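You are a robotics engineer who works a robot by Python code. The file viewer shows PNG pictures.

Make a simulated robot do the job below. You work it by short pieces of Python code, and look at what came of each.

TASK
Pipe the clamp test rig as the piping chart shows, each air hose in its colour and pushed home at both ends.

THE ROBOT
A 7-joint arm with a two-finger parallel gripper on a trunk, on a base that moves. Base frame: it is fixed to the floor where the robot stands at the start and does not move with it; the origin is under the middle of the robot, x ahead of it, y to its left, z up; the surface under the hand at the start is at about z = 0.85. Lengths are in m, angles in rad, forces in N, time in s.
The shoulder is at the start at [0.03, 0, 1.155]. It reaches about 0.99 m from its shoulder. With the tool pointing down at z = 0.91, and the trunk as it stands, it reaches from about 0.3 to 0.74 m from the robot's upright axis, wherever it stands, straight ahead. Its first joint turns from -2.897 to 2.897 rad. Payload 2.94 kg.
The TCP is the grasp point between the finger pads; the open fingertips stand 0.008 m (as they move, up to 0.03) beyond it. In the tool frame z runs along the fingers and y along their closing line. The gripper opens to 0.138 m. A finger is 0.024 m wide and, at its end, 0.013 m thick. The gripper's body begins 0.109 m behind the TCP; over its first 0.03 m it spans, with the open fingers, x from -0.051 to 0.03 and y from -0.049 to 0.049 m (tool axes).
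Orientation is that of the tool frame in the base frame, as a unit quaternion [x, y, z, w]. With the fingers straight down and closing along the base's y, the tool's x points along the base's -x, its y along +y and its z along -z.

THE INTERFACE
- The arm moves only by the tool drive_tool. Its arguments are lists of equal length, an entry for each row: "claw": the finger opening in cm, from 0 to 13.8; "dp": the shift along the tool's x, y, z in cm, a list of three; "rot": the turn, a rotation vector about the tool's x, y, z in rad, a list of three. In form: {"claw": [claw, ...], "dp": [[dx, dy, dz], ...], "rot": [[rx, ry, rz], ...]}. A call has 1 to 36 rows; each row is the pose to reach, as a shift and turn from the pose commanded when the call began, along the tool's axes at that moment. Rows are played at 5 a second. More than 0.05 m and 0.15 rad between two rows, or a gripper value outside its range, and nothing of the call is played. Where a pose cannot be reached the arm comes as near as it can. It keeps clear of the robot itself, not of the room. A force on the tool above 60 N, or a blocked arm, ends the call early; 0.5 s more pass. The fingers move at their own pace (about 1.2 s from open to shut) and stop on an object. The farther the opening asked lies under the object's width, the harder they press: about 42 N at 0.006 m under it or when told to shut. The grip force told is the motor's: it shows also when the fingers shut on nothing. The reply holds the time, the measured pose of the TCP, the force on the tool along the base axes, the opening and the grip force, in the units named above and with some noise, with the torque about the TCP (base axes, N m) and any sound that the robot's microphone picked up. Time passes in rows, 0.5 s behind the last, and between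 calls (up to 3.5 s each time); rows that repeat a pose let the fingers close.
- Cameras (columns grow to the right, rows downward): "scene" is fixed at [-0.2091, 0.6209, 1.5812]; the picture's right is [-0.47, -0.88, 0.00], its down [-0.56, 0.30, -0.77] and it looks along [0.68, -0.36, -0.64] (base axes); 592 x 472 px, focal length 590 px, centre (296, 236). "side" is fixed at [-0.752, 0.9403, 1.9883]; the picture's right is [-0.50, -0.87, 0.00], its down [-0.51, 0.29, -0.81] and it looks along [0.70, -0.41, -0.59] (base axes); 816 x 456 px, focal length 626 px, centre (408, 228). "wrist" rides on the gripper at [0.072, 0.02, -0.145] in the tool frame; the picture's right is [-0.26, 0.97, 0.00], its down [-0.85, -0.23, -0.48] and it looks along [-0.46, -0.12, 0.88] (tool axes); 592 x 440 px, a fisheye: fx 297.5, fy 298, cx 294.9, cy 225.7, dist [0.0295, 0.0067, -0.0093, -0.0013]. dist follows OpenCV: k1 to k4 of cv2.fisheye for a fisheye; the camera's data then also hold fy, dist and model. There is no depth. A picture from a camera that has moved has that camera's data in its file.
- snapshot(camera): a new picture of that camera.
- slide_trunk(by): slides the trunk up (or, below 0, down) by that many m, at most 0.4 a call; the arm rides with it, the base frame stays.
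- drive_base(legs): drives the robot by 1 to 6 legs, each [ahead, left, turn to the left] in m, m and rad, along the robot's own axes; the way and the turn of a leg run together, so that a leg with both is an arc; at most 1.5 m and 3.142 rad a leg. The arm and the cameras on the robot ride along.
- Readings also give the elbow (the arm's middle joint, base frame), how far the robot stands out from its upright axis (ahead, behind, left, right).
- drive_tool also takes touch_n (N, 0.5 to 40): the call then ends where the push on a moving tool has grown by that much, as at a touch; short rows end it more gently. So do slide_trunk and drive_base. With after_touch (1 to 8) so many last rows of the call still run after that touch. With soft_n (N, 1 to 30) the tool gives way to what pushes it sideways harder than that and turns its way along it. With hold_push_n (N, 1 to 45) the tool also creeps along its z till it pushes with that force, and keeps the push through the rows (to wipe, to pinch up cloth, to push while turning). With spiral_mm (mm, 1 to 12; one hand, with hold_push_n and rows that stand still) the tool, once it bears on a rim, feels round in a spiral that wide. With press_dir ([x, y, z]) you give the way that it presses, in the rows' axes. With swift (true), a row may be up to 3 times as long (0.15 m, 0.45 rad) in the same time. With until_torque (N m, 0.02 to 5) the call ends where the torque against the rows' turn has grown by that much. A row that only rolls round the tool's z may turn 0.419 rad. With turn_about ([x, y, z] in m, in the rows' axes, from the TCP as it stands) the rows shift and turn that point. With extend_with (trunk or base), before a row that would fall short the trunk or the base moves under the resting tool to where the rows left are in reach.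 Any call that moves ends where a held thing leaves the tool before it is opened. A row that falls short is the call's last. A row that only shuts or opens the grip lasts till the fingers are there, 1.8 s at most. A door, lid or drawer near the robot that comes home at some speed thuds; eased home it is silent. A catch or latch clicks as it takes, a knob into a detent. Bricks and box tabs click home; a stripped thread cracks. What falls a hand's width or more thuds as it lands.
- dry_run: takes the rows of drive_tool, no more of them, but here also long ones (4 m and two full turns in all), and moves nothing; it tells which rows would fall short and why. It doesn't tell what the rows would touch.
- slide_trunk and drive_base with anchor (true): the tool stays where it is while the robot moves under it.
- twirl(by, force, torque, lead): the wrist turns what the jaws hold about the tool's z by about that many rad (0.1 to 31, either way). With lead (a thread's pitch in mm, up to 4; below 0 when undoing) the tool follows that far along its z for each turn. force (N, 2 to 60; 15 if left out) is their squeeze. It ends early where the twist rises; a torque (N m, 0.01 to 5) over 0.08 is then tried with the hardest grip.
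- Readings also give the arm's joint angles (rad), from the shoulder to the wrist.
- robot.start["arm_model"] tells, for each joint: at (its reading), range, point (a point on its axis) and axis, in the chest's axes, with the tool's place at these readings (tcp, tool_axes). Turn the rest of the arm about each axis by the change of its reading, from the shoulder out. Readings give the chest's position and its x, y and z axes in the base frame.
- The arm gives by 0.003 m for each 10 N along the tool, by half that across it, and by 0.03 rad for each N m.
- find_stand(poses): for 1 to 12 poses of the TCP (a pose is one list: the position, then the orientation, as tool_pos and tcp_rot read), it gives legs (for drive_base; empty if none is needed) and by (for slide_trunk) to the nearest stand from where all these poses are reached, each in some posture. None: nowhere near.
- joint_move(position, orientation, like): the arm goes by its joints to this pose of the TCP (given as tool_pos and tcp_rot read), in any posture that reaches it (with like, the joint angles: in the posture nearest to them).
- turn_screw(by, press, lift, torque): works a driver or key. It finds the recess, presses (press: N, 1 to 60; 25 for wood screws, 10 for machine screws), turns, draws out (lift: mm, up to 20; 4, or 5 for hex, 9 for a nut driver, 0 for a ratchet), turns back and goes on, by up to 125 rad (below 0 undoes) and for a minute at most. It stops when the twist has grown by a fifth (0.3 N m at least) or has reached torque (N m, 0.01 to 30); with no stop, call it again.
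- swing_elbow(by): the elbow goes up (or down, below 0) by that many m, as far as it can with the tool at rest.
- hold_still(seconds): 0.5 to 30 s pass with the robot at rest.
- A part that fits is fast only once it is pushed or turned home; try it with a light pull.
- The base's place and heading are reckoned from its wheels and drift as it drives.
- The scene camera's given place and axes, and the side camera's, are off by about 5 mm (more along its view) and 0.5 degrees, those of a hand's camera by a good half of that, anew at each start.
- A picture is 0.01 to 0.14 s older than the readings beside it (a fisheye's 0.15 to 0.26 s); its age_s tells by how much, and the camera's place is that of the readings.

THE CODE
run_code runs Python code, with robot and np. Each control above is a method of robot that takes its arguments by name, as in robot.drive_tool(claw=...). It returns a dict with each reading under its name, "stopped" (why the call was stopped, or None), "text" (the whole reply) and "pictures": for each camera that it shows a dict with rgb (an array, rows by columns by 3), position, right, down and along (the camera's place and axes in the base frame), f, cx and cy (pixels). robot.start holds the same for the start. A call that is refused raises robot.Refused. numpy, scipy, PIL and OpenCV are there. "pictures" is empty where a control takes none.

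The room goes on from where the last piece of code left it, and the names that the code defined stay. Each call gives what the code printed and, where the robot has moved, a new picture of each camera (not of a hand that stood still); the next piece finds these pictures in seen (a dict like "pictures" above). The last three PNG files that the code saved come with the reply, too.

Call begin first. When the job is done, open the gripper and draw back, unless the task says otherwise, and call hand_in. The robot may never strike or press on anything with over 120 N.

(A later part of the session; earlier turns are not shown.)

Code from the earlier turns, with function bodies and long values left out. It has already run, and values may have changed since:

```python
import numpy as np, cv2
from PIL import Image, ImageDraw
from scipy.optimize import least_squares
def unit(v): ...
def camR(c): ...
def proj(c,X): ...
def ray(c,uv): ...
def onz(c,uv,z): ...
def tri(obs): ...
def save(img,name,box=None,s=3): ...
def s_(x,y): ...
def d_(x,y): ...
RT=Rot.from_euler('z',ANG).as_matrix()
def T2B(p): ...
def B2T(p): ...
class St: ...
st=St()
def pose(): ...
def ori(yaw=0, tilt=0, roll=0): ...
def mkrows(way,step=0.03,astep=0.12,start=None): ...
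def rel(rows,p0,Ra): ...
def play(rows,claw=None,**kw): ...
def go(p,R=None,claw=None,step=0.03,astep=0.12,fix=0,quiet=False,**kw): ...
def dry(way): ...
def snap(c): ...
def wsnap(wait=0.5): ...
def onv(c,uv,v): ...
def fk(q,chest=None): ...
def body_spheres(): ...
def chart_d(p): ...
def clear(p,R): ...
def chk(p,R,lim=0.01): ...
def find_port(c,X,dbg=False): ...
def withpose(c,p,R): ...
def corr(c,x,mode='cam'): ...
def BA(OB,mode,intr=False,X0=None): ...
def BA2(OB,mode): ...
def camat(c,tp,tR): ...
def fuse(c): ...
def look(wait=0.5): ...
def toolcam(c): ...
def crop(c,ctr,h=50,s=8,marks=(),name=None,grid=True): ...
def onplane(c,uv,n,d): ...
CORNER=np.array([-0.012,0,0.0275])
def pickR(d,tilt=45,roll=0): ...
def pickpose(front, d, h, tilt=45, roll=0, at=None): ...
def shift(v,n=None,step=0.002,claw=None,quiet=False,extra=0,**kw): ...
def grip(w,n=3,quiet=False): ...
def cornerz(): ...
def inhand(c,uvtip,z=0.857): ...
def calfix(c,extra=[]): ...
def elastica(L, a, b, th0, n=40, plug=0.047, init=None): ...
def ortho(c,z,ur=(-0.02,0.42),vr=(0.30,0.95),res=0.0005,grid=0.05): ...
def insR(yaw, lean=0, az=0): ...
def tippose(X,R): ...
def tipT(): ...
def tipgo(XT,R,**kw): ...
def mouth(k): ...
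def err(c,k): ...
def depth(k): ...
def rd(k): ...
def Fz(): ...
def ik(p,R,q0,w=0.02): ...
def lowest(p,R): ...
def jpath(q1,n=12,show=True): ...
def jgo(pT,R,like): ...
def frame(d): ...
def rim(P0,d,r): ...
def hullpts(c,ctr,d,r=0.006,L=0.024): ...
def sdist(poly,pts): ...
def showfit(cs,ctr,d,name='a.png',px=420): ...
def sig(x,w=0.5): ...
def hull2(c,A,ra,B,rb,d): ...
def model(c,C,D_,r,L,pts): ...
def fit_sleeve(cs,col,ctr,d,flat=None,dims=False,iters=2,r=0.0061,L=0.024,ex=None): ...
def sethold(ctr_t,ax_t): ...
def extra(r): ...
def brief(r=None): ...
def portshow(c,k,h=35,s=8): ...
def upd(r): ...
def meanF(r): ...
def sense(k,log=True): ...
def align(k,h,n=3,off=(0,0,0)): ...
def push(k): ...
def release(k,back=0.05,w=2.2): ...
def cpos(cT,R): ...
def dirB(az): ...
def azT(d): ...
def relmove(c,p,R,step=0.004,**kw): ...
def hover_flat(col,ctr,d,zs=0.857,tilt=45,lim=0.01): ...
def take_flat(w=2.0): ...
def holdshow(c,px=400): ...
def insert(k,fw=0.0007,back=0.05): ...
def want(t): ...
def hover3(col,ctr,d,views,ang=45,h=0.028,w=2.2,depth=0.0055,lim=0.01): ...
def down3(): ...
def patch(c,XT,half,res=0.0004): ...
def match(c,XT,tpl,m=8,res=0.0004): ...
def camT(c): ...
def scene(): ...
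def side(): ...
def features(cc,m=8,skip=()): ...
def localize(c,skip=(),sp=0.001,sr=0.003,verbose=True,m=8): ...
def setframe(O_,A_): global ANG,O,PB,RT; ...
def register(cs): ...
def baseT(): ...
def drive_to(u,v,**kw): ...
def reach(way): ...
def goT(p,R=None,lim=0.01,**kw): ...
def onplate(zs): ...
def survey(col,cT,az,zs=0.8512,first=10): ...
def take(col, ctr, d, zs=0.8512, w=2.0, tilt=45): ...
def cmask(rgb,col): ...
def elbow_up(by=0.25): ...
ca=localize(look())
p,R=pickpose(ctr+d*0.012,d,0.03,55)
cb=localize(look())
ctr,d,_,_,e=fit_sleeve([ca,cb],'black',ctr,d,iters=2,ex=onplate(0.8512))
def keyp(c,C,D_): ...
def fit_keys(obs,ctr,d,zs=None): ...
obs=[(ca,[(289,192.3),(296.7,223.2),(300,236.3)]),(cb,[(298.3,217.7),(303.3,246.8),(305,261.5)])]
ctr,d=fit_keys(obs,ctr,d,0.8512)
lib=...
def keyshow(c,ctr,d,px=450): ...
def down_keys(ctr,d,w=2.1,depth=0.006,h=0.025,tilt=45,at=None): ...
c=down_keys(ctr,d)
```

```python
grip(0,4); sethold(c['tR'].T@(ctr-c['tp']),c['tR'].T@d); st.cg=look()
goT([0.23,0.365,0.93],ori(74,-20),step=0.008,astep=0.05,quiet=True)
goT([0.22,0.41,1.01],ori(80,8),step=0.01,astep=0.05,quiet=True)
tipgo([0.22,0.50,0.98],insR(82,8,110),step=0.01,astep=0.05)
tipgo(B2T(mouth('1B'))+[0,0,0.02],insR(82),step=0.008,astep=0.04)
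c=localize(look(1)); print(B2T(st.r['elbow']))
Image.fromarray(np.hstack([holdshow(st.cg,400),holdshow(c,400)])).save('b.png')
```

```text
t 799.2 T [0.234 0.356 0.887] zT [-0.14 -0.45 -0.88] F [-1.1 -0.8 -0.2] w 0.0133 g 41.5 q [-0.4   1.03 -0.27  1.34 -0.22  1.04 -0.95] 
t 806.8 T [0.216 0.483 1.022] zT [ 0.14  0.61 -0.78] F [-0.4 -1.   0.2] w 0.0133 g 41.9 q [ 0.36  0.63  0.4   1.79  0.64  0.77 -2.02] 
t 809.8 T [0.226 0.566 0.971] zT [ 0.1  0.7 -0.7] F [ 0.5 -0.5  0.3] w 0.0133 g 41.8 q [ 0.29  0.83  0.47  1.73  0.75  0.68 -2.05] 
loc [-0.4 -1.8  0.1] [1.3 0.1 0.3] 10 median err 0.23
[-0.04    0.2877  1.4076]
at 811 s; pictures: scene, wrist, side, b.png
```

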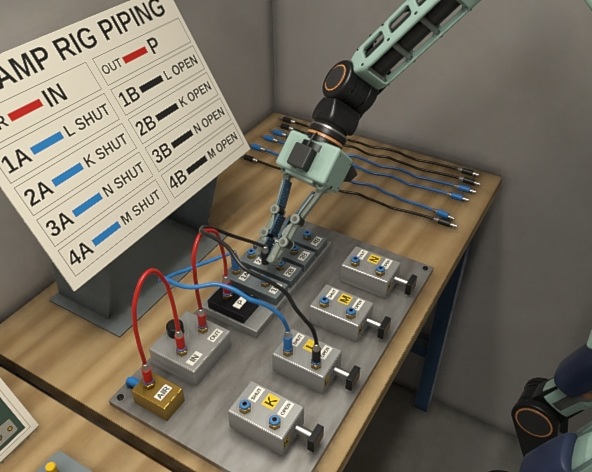

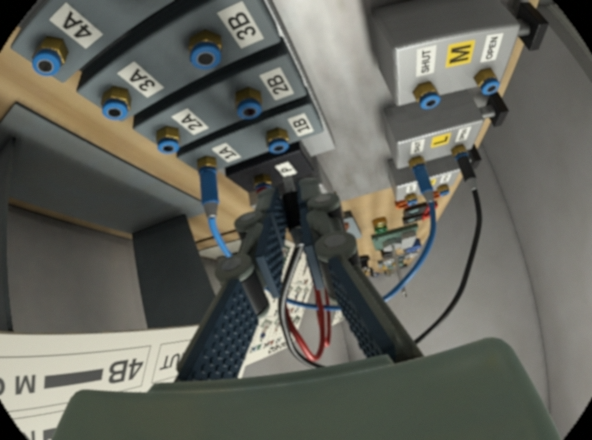

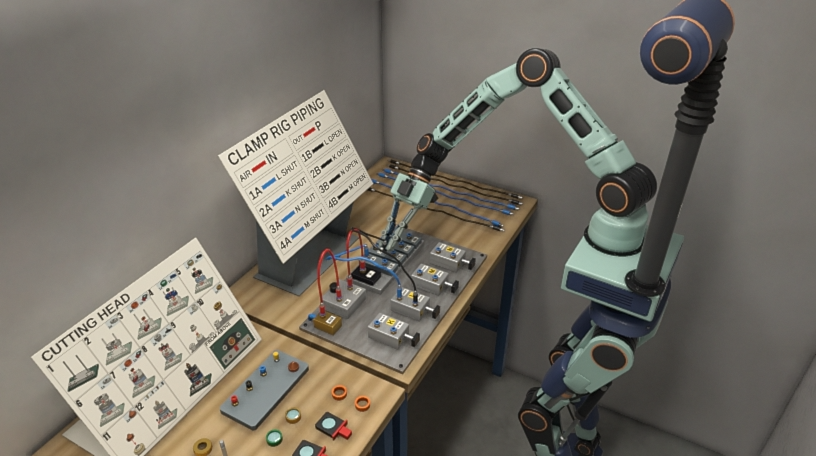

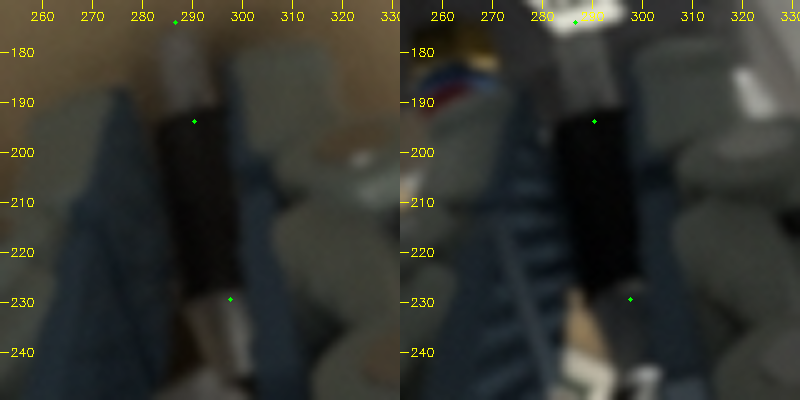

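```python
insert('1B',fw=0.0)
```

```text
align [-2.2 -0.3 15.4] axis [-0.     0.005 -1.   ] ['Mo', 'Ms', '4A', '3B', '3A', '2B', '1B', 'M', 'lP', 'l2B']
align [ 0.1  0.  -1. ] axis [ 0.001  0.005 -1.   ] ['Mo', 'Ms', '4A', '3B', '3A', '2B', 'M', 'l2B', 'l3B']
  d(0.6 1.1 -2.3) F(-0.2 -0.4 -0.2);  d(0.9 -0.6 -4.1) F(-0.1 -0.4 1.3);  d(-0.7 -0.8 -5.4) F(-1.3 -2.3 3.4);  d(-0.3 -1.0 -7.0) F(-1.1 -2.5 3.2);  d(-0.3 0.4 -6.9) F(-0.0 -0.5 5.1);  d(0.4 -1.0 -9.0) F(1.0 -1.0 3.7);  d(-0.2 -0.8 -10.5) F(0.6 -0.7 7.2);  d(-0.5 -0.9 -11.1) F(0.3 -0.6 9.9);  d(-0.0 -0.9 -11.4) F(0.3 -1.0 11.7);  d(-0.1 -0.9 -11.8) F(-0.2 -1.2 14.3);   SOUND 826.9 heard: snap
  d(0.2 -1.4 -15.2) F(0.2 -0.9 11.9);  d(-0.8 -0.3 -16.3) F(-0.5 -1.1 13.9);  d(-0.1 -0.4 -16.2) F(-0.9 -1.3 18.0);  d(-0.0 0.1 -16.8) F(-1.3 -0.3 22.2);
snapped True depth -16.8
  d(0.0 -0.5 -16.3) F(0.5 2.4 1.3);  d(0.5 0.2 -16.5) F(-0.6 2.8 -1.7);  d(-0.1 0.2 -16.3) F(-0.2 0.9 -5.0);
pull -4.97 depth -16.3 OK
t 838.9 T [0.222 0.528 0.969] zT [ 0.1   0.7  -0.71] F [-0.2 -0.3 -1.4] w 0.0214 g 0.2 q [ 0.34  0.82  0.44  1.73  0.73  0.74 -2.09]
at 839 s; pictures: scene, wrist, side, a.png
```

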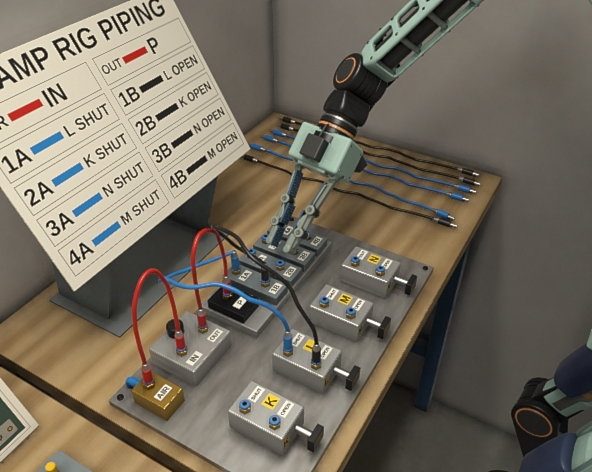

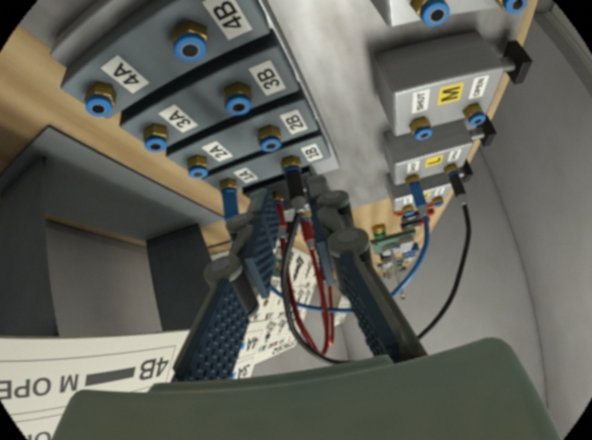

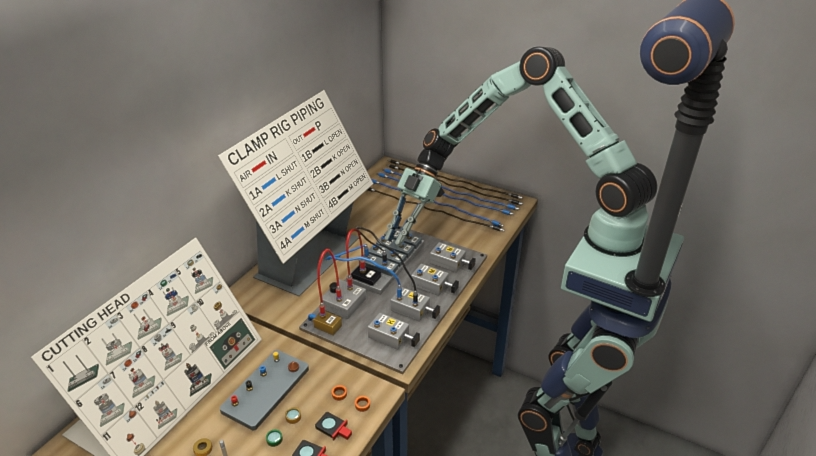

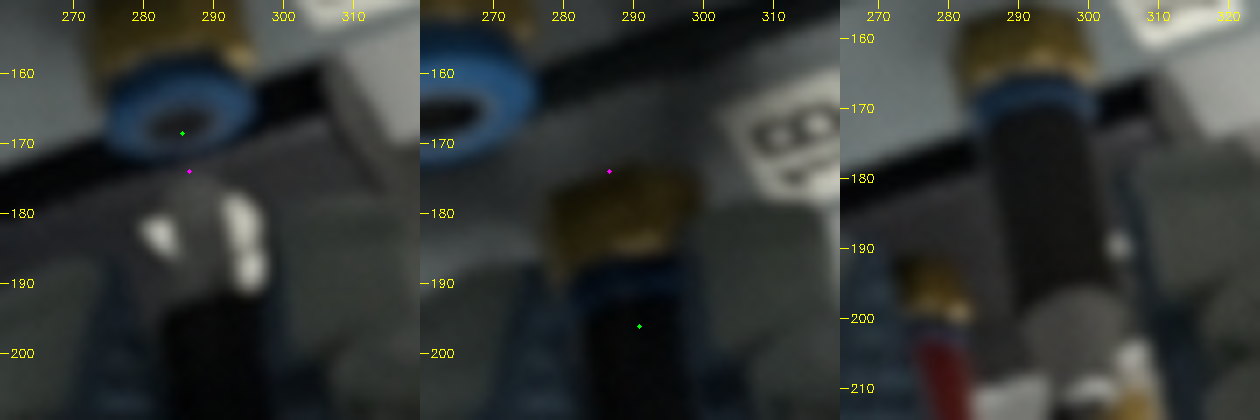

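```python
lib=r'''
def rake(u,v,dv,w=1.6,du=0):
    R=ori(0,0)
    goT([u,v,0.92],R,claw=w,quiet=True)
    goT([u,v,0.897],R,step=0.006,quiet=True)
    r=shift([0,0,-0.024],step=0.0015,touch_n=3,quiet=True); print('touch',r['stopped'] is not None,cornerz())
    if cornerz()<0.8545:
        shift([0,0,0.0007],n=1,quiet=True)
        shift(RT@[du,dv,0],step=0.004,touch_n=6)
        shift(RT@[0,-np.sign(dv)*0.003,0],n=1,quiet=True)
    shift([0,0,0.04],step=0.008,quiet=True)
'''
open('lib30.py','w').write(lib); exec(lib)
goT([0.20,0.45,1.03],ori(70,20),quiet=True)
goT([0.15,0.24,0.98],ori(0,0),claw=3.0)
c=look(); im0=ortho(c,0.855,ur=(0.0,0.25),vr=(0.14,0.34),res=0.0005,grid=0.02)
Image.fromarray(im0).save('a.png')
```

```text
t 843.4 T [0.151 0.242 0.98 ] zT [-0.  0. -1.] F [-0.2  0.3  0. ] w 0.0297 g 0.0 q [-0.08  0.57 -0.38  1.83  0.28  0.8  -0.5 ]
at 844 s; pictures: scene, wrist, side, a.png
```

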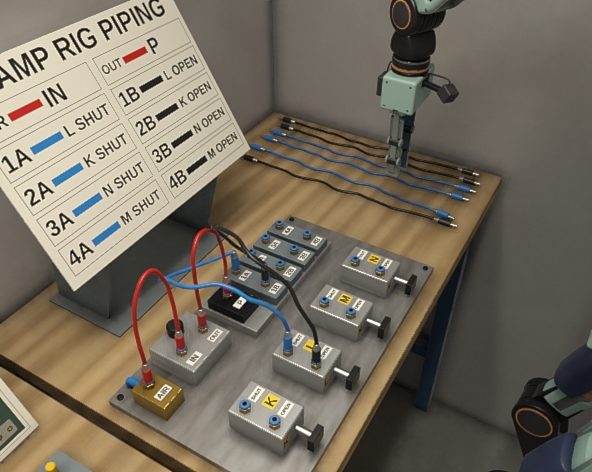

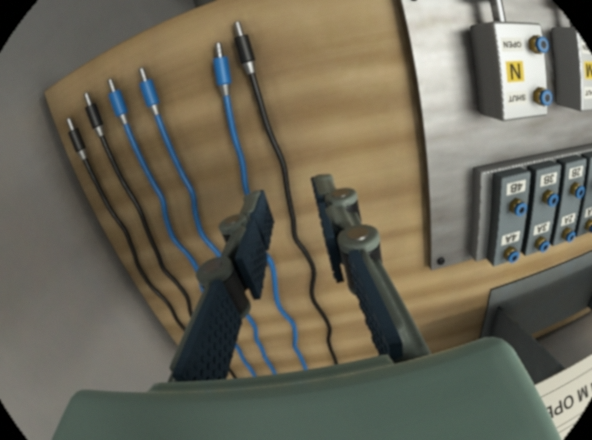

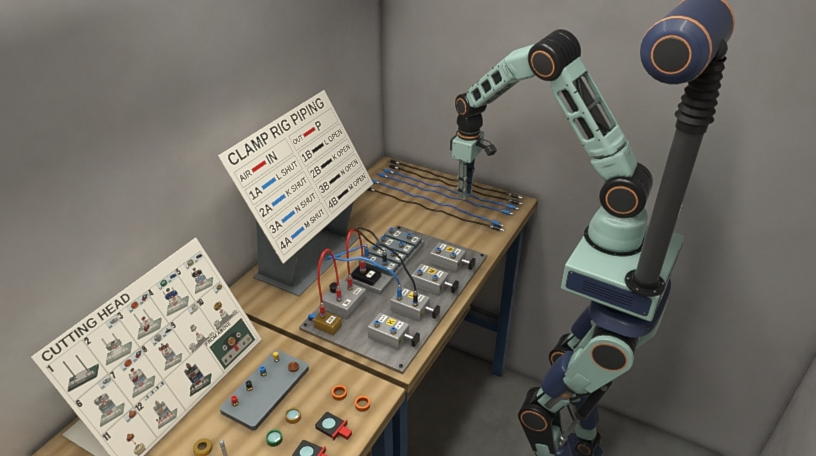

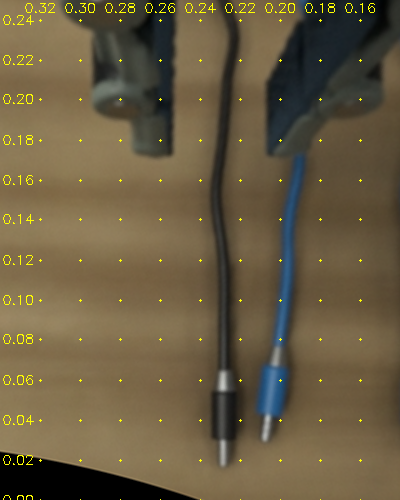

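```python
import inspect
print(baseT(), tipT() if 'tipT' in globals() else None)
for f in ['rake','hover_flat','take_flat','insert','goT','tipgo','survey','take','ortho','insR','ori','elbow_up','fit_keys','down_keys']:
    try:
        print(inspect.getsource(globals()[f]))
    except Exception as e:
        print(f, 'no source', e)
c=look()
s=scene()
```

```text
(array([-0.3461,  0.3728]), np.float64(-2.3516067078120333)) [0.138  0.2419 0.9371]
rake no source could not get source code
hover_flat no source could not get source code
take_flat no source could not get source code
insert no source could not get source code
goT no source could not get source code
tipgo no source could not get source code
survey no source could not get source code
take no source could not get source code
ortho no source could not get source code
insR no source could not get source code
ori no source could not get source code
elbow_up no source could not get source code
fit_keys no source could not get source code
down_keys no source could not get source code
at 844 s; pictures: scene, wrist, side
```

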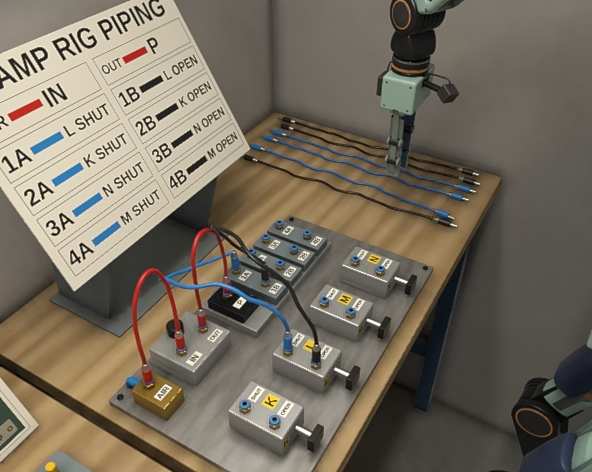

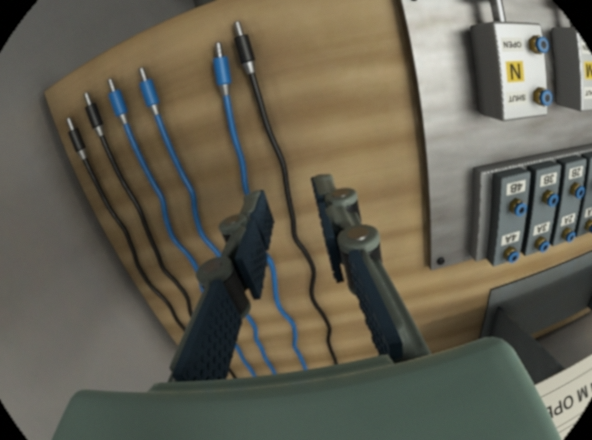

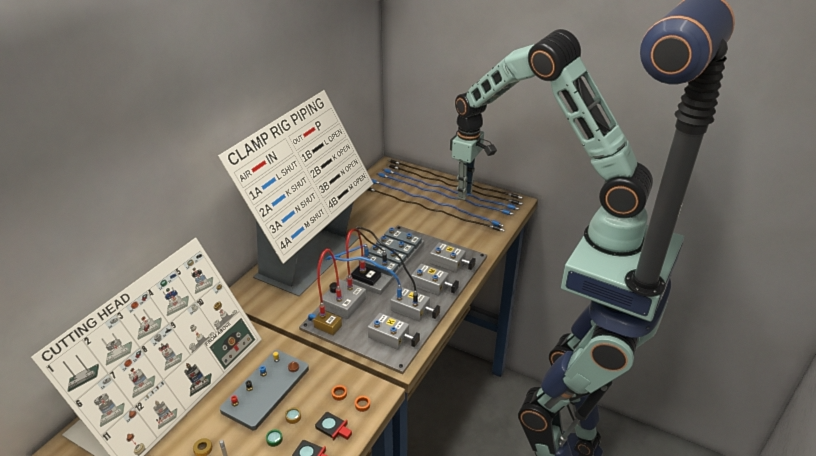

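```python
import glob,re,os
fs=sorted(glob.glob('lib*.py'),key=lambda s:int(re.findall(r'\d+',s)[0]))
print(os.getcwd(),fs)
src={}
import ast
for f in fs:
    t=open(f).read()
    try:
        tr=ast.parse(t)
    except Exception as e:
        print(f,e); continue
    for n in tr.body:
        if isinstance(n,ast.FunctionDef):
            src[n.name]=(f,ast.get_source_segment(t,n))
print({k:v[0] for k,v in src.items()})
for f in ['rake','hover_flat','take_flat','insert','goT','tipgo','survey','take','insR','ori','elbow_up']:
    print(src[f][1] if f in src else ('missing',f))
```

```text
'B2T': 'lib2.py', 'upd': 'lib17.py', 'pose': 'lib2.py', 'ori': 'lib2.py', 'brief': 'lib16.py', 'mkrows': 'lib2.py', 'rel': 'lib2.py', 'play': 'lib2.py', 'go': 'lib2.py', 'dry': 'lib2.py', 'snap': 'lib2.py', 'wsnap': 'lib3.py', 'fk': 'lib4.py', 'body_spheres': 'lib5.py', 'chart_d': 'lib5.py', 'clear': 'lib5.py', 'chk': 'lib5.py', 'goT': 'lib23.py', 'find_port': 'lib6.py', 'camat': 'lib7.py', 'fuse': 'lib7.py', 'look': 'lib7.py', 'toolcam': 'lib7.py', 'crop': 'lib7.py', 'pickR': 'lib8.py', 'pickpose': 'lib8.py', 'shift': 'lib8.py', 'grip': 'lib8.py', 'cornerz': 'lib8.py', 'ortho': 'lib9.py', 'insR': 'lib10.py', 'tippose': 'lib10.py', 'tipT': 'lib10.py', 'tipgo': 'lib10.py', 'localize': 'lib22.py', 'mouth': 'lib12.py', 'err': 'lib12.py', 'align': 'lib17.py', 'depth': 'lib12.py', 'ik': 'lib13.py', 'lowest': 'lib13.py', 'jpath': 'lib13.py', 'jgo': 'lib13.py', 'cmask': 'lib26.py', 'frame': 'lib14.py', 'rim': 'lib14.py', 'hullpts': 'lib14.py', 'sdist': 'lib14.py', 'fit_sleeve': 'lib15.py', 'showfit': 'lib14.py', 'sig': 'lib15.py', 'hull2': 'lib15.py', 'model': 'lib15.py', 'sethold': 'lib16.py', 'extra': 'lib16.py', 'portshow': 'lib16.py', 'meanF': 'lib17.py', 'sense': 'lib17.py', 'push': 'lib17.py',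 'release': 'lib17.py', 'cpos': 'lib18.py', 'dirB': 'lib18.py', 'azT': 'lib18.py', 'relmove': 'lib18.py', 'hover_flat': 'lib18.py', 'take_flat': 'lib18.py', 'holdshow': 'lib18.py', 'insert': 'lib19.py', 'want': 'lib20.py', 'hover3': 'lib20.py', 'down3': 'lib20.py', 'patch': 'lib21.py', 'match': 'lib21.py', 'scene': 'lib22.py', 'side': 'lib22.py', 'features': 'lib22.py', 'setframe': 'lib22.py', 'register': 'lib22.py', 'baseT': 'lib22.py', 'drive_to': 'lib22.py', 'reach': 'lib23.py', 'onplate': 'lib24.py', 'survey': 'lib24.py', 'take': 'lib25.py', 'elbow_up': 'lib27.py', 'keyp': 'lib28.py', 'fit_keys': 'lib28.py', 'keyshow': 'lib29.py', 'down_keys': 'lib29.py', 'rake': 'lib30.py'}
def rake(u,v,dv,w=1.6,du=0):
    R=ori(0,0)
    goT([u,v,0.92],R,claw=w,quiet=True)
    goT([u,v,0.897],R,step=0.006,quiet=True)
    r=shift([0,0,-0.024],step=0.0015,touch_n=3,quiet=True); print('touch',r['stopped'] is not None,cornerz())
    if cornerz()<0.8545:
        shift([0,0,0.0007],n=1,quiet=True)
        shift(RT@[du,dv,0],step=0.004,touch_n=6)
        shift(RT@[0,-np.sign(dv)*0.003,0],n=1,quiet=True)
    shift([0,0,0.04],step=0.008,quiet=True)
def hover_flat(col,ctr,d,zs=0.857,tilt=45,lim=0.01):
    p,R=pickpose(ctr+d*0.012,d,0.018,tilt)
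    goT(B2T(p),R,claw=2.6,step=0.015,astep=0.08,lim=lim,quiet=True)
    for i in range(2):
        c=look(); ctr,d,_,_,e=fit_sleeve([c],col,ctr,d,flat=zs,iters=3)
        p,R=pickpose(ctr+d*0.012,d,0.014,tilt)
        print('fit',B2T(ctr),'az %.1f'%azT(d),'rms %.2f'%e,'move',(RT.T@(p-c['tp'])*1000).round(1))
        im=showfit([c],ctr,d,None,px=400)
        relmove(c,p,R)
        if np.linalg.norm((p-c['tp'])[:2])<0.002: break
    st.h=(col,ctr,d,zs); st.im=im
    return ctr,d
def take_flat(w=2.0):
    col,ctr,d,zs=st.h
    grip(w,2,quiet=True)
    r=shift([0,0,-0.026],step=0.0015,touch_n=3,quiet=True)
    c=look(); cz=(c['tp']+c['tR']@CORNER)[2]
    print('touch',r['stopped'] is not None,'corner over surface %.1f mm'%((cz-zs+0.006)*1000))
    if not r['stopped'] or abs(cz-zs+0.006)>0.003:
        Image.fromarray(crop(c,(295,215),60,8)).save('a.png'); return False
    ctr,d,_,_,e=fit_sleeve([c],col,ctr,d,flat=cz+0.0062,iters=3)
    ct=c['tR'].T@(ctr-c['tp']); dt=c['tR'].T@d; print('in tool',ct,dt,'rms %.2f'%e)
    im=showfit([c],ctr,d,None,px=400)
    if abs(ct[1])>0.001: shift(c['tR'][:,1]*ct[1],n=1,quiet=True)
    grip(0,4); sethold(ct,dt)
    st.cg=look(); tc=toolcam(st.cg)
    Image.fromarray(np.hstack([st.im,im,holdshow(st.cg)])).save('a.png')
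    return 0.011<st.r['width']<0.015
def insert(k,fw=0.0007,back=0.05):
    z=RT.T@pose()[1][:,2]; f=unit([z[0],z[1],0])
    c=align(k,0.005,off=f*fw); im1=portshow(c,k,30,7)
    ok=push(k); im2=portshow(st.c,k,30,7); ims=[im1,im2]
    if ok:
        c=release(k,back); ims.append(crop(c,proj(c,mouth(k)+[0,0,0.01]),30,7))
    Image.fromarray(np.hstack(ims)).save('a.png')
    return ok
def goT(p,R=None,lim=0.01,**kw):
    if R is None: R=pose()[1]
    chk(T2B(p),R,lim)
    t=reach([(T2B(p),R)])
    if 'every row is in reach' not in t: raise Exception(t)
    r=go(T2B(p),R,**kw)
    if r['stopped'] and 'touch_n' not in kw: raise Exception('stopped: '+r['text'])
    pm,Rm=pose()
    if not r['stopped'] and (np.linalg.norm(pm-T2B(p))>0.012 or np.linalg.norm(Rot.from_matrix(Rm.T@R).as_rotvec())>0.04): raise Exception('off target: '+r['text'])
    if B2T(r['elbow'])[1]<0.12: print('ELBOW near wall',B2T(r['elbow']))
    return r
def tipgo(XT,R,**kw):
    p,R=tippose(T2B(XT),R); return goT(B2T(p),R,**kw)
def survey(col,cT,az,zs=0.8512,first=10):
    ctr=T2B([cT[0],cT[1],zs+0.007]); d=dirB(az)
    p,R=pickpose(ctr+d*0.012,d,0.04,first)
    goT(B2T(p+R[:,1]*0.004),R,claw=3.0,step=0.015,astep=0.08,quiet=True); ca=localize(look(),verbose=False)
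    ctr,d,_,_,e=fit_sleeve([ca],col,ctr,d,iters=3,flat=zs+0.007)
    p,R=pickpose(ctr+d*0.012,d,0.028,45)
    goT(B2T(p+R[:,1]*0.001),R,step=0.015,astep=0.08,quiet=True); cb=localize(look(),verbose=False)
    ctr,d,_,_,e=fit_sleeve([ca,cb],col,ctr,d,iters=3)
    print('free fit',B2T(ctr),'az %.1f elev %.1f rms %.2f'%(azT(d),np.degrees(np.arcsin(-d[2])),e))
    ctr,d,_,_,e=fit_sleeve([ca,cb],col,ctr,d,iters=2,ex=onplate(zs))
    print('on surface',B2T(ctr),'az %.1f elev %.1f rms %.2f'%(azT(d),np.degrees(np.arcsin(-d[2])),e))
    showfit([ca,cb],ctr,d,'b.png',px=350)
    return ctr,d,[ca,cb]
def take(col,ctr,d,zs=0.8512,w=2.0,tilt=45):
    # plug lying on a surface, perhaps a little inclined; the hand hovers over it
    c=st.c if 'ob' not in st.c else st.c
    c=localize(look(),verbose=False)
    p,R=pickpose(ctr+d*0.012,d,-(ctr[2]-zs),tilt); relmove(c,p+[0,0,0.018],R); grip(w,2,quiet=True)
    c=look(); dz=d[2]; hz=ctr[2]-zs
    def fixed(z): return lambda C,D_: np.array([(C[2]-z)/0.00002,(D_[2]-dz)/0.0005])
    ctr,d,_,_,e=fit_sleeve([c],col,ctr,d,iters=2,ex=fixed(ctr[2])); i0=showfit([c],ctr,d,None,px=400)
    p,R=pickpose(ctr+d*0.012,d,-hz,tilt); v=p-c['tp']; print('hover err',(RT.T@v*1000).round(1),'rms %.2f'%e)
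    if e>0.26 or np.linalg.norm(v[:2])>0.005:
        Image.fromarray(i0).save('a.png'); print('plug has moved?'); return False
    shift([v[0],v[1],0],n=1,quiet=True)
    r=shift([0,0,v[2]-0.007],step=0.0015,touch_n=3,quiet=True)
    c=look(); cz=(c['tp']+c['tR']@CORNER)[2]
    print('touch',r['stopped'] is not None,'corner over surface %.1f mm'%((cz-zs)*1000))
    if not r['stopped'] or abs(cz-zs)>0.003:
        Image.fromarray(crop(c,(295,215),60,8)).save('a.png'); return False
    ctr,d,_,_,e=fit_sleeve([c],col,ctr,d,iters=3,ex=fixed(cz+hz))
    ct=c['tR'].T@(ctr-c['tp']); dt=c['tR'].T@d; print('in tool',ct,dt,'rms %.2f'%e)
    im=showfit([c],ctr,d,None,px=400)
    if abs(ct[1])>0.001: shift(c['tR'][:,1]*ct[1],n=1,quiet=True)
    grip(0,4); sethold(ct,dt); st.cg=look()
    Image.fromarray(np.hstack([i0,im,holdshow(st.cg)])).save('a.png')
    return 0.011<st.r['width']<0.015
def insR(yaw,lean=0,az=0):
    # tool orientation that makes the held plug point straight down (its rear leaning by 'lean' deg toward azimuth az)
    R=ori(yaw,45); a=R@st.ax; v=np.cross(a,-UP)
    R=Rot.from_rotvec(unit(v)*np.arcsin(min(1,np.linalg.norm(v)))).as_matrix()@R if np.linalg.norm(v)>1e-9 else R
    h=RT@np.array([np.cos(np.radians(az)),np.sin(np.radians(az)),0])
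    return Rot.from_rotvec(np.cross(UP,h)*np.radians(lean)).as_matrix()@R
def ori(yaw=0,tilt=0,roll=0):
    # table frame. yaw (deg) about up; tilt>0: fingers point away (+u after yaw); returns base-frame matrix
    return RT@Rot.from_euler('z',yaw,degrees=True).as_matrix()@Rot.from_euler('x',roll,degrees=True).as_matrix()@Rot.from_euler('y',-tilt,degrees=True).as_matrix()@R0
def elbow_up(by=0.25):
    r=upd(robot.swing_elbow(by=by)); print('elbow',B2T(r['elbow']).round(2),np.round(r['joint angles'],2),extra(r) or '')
at 844 s; pictures: none, as the robot has not moved
```

```python
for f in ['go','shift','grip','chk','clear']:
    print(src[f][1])
rake(0.15,0.231,+0.07)
goT([0.15,0.24,0.98],ori(0,0),claw=3.0)
c=localize(look())
Image.fromarray(ortho(c,0.856,(-0.02,0.4),(-0.02,0.42),0.0006)).save('a.png')
```

```text
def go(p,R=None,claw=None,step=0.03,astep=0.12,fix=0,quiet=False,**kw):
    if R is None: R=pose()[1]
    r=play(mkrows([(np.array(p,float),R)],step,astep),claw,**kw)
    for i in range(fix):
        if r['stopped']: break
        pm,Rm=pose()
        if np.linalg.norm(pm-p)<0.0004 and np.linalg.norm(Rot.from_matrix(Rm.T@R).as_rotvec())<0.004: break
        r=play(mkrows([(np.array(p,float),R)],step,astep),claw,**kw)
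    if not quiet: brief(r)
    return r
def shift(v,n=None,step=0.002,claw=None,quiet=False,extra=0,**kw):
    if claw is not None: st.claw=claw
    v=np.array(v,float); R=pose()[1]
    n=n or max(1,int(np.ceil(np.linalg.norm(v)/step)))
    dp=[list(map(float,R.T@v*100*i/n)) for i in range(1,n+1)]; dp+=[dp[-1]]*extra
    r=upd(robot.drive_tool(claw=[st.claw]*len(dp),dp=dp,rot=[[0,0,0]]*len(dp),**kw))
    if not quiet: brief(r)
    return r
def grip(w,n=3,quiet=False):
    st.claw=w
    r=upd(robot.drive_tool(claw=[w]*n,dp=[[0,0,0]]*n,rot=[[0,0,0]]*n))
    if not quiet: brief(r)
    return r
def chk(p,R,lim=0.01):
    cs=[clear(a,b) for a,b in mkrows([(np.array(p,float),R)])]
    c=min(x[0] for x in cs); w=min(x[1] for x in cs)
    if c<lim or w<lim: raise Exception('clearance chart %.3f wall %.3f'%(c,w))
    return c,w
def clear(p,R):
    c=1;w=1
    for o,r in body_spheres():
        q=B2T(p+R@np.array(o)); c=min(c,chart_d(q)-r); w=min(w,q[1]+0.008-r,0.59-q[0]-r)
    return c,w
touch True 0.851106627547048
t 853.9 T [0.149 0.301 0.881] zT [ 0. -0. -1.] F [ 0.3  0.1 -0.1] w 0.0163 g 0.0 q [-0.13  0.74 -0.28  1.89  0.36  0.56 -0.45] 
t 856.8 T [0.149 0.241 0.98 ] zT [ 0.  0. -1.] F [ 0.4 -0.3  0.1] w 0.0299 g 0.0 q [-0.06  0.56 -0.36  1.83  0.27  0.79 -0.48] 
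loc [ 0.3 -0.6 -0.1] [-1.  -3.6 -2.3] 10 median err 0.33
at 857 s; pictures: scene, wrist, side, a.png
```

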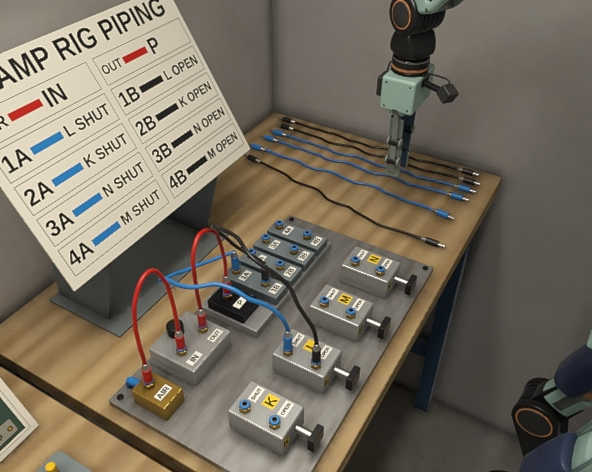

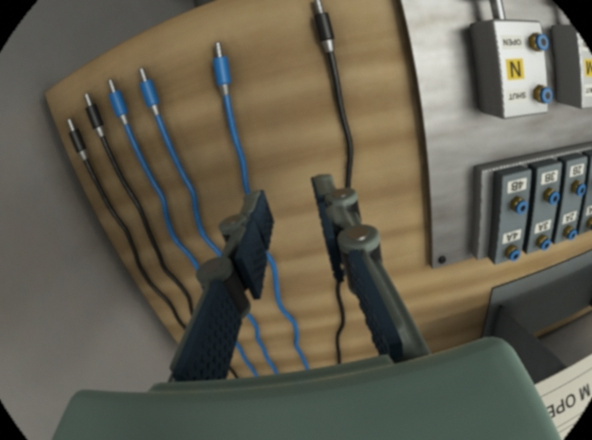

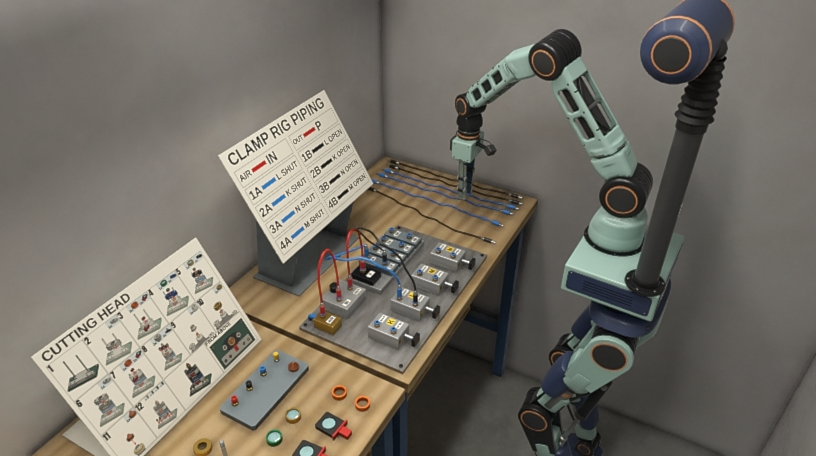

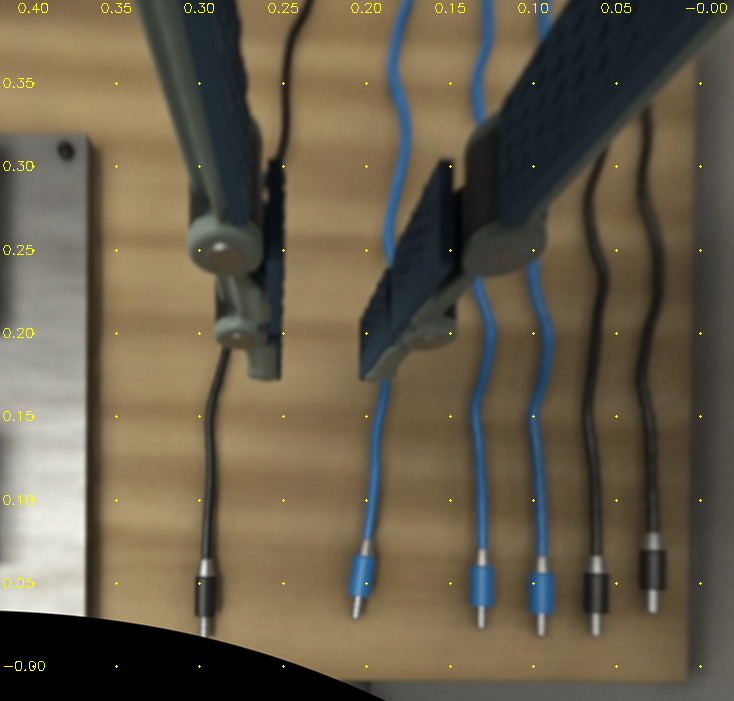

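```python
ctr,d=hover_flat('blue',T2B([0.054,0.203,0.857]),dirB(173))
ok=take_flat(); print(ok)
```

```text
fit [0.0555 0.2039 0.8574] az 171.0 rms 0.08 move [ 1.   0.7 -4.4]
touch True corner over surface -0.2 mm
in tool [-0.0057  0.0001  0.025 ] [0.7072 0.0005 0.707 ] rms 0.13
t 867.1 T [0.068 0.202 0.879] zT [-0.7   0.11 -0.71] F [-0.8 -0.4  0.2] w 0.013 g 41.9 q [ 0.06  1.19 -0.4   1.24  0.19  1.54 -0.34] 
True
at 868 s; pictures: scene, wrist, side, a.png
```

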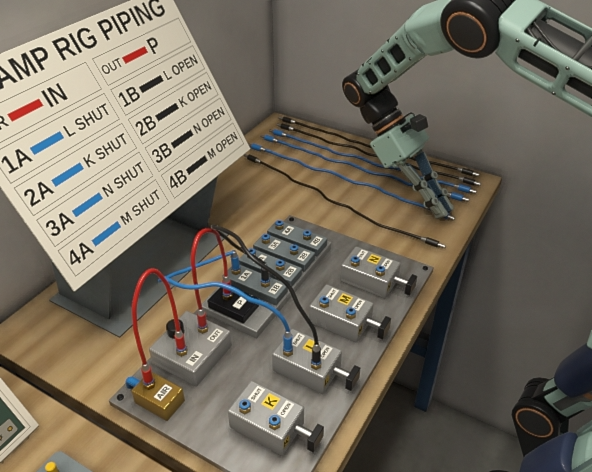

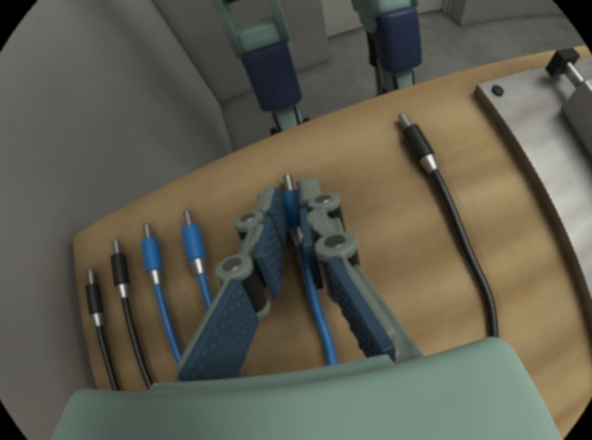

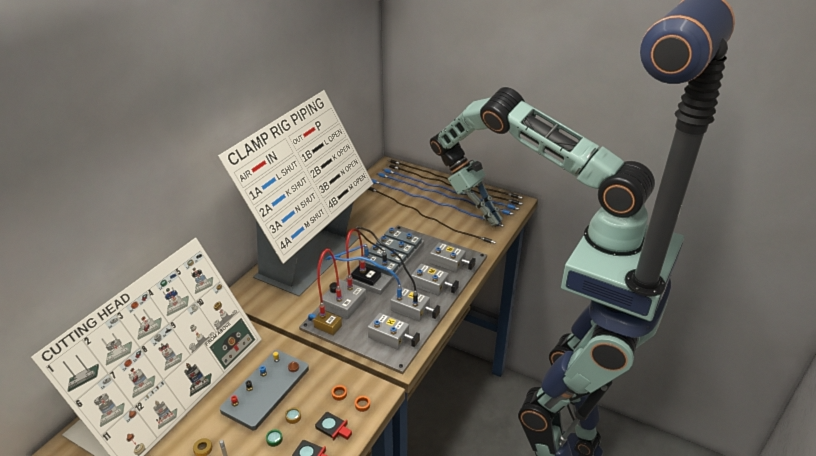

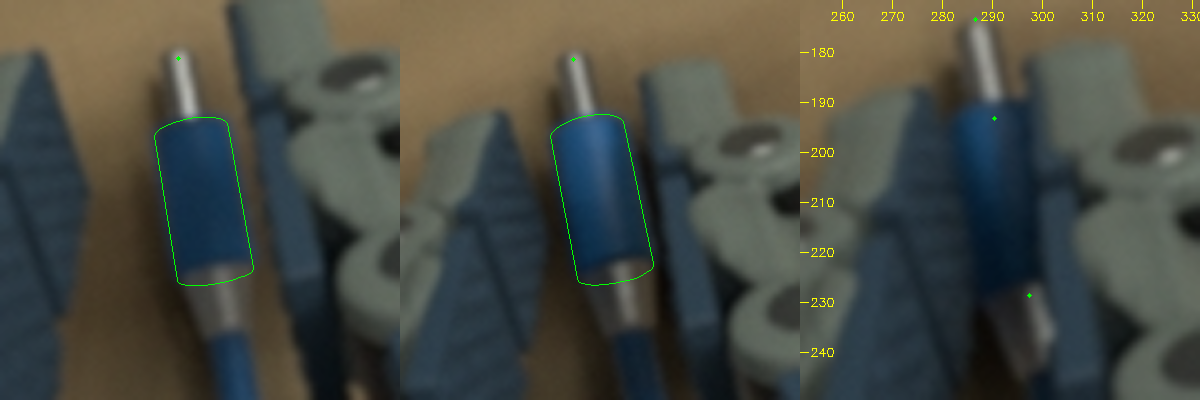

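```python
def lift_first(u,v):
    p=B2T(pose()[0])
    goT(p+[0,0,0.05],ori(0,-35),step=0.01,astep=0.06,quiet=True)
    goT([0.07,max(0.26,min(0.30,v-0.01)),1.10],ori(0,-5),step=0.012,astep=0.06,quiet=True)
    tipgo([0.07,v,1.215],insR(-10,35,-10),step=0.012,astep=0.06,quiet=True)
    r=tipgo([u,v,1.215],insR(-30,30,-60),step=0.006,astep=0.04)
    print('elbow',B2T(r['elbow']).round(2))
    upd(robot.hold_still(seconds=5))
lift_first(0.085,0.305)
```

```text
t 879.4 T [0.078 0.295 1.257] zT [ 0.4   0.02 -0.92] F [-0.7 -0.3 -0.1] w 0.013 g 41.7 q [-0.3  -0.28 -0.42  2.02 -0.02  0.97  0.46] 
elbow [-0.38  0.34  1.55]
at 884 s; pictures: scene, wrist, side
```

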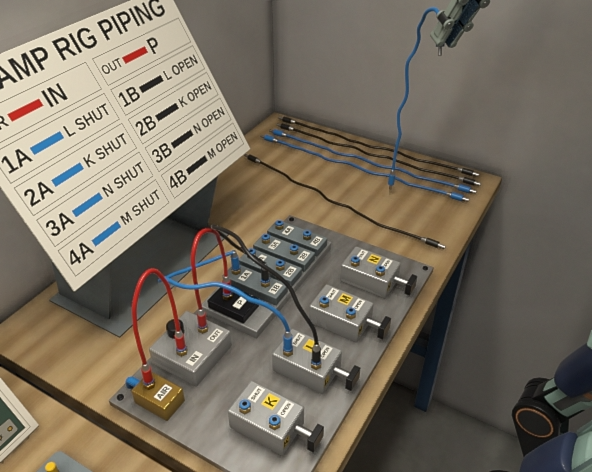

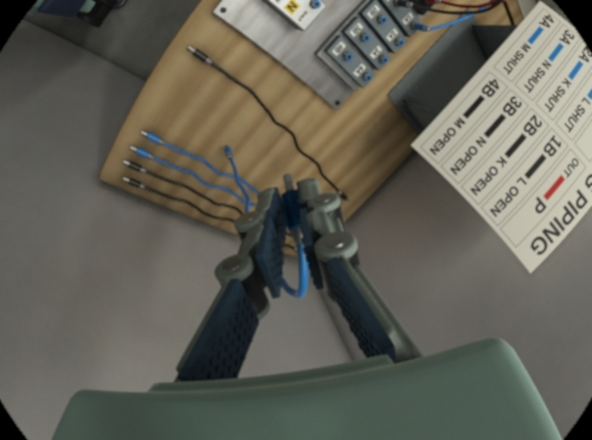

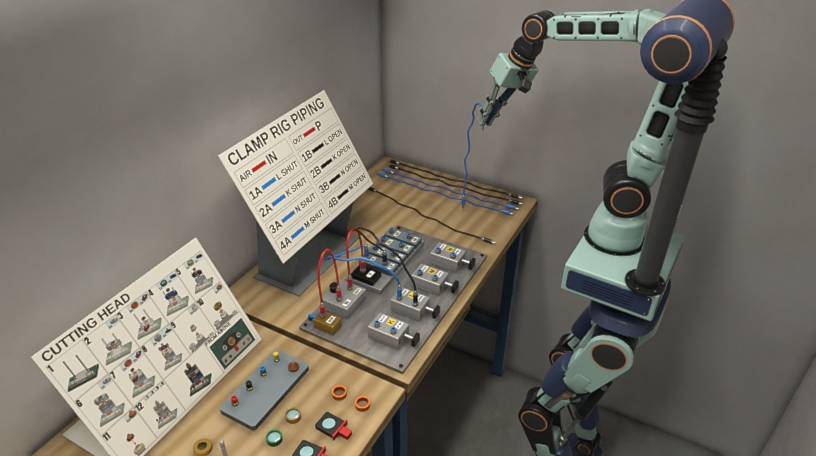

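```python
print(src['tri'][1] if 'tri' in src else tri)
c=look(); s=scene()
Image.fromarray(np.hstack([crop(s,(392,183),25,9),crop(c,(228,152),25,9)])).save('a.png')
try:
    print(B2T(tri([(s,(392,182)),(c,(228,152))])))
except Exception as e: print(e)
```

```text
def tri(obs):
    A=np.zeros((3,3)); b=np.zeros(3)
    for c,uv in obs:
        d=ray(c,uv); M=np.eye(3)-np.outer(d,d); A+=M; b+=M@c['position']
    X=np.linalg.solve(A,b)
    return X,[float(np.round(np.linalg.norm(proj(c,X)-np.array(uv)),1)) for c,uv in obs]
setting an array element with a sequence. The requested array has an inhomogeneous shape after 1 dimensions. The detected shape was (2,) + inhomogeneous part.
at 888 s; pictures: scene, wrist, side, a.png
```

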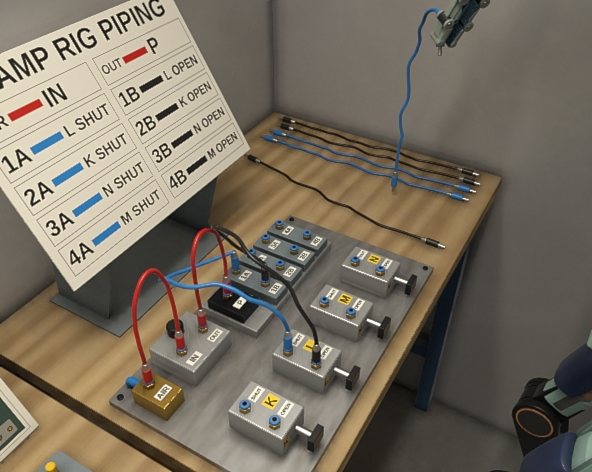

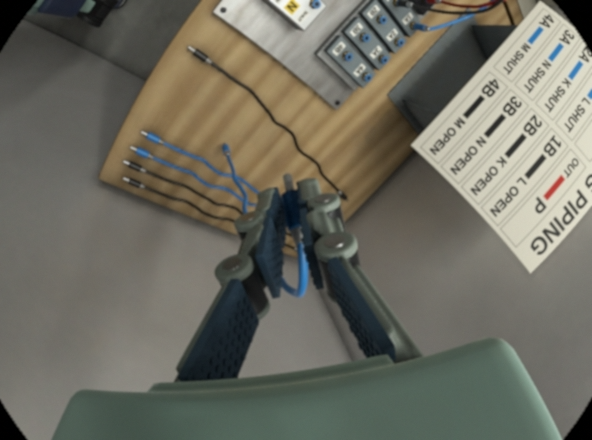

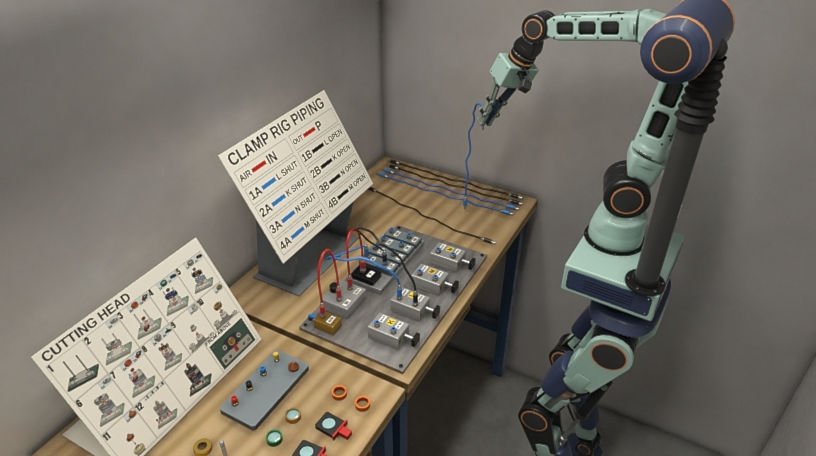

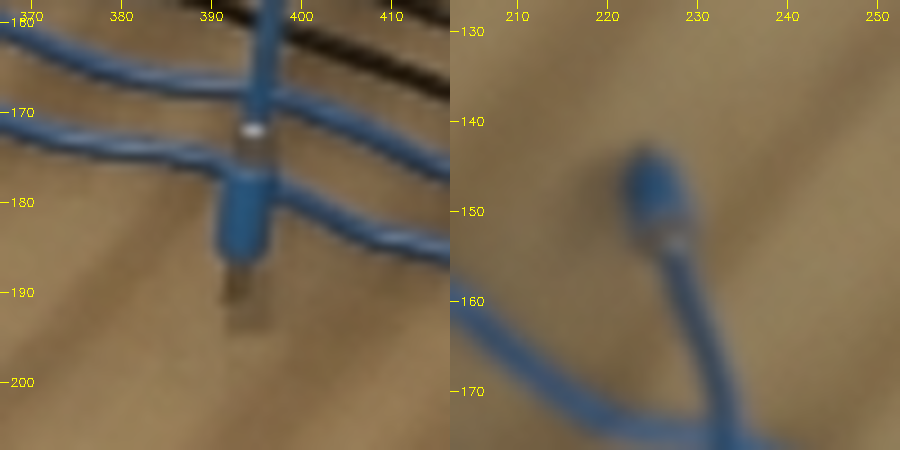

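```python
print(B2T(tri([(s,(393.5,181.5)),(c,(225,148))])[0]))
def lay(k,yaw,az=-60):
    t0=tipT(); m=B2T(mouth(k))
    tipgo(t0+[0,0,-0.02],insR(-30,30,-60),step=0.004,quiet=True)
    def P(f,z): q=t0*(1-f)+m*f; return [q[0],q[1],z]
    tipgo(P(0.25,1.13),insR(-30+(yaw+30)*0.25,25,-70),step=0.008,astep=0.05,quiet=True)
    tipgo(P(0.6,1.05),insR(-30+(yaw+30)*0.6,12,-80),step=0.008,astep=0.05,quiet=True)
    tipgo(P(0.9,0.975),insR(yaw),step=0.008,astep=0.05,quiet=True)
    r=tipgo(m+[0,0,0.02],insR(yaw),step=0.006,astep=0.05)
    print('elbow',B2T(r['elbow']).round(2))
lay('2A',20)
```

```text
[0.1687 0.1862 0.885 ]
t 906.1 T [0.267 0.533 0.972] zT [ 0.67  0.24 -0.71] F [-0.3 -0.1 -0.4] w 0.013 g 41.6 q [-0.93  0.78 -0.78  2.1   2.36  0.59 -2.12] 
elbow [-0.12  0.56  1.43]
at 906 s; pictures: scene, wrist, side
```

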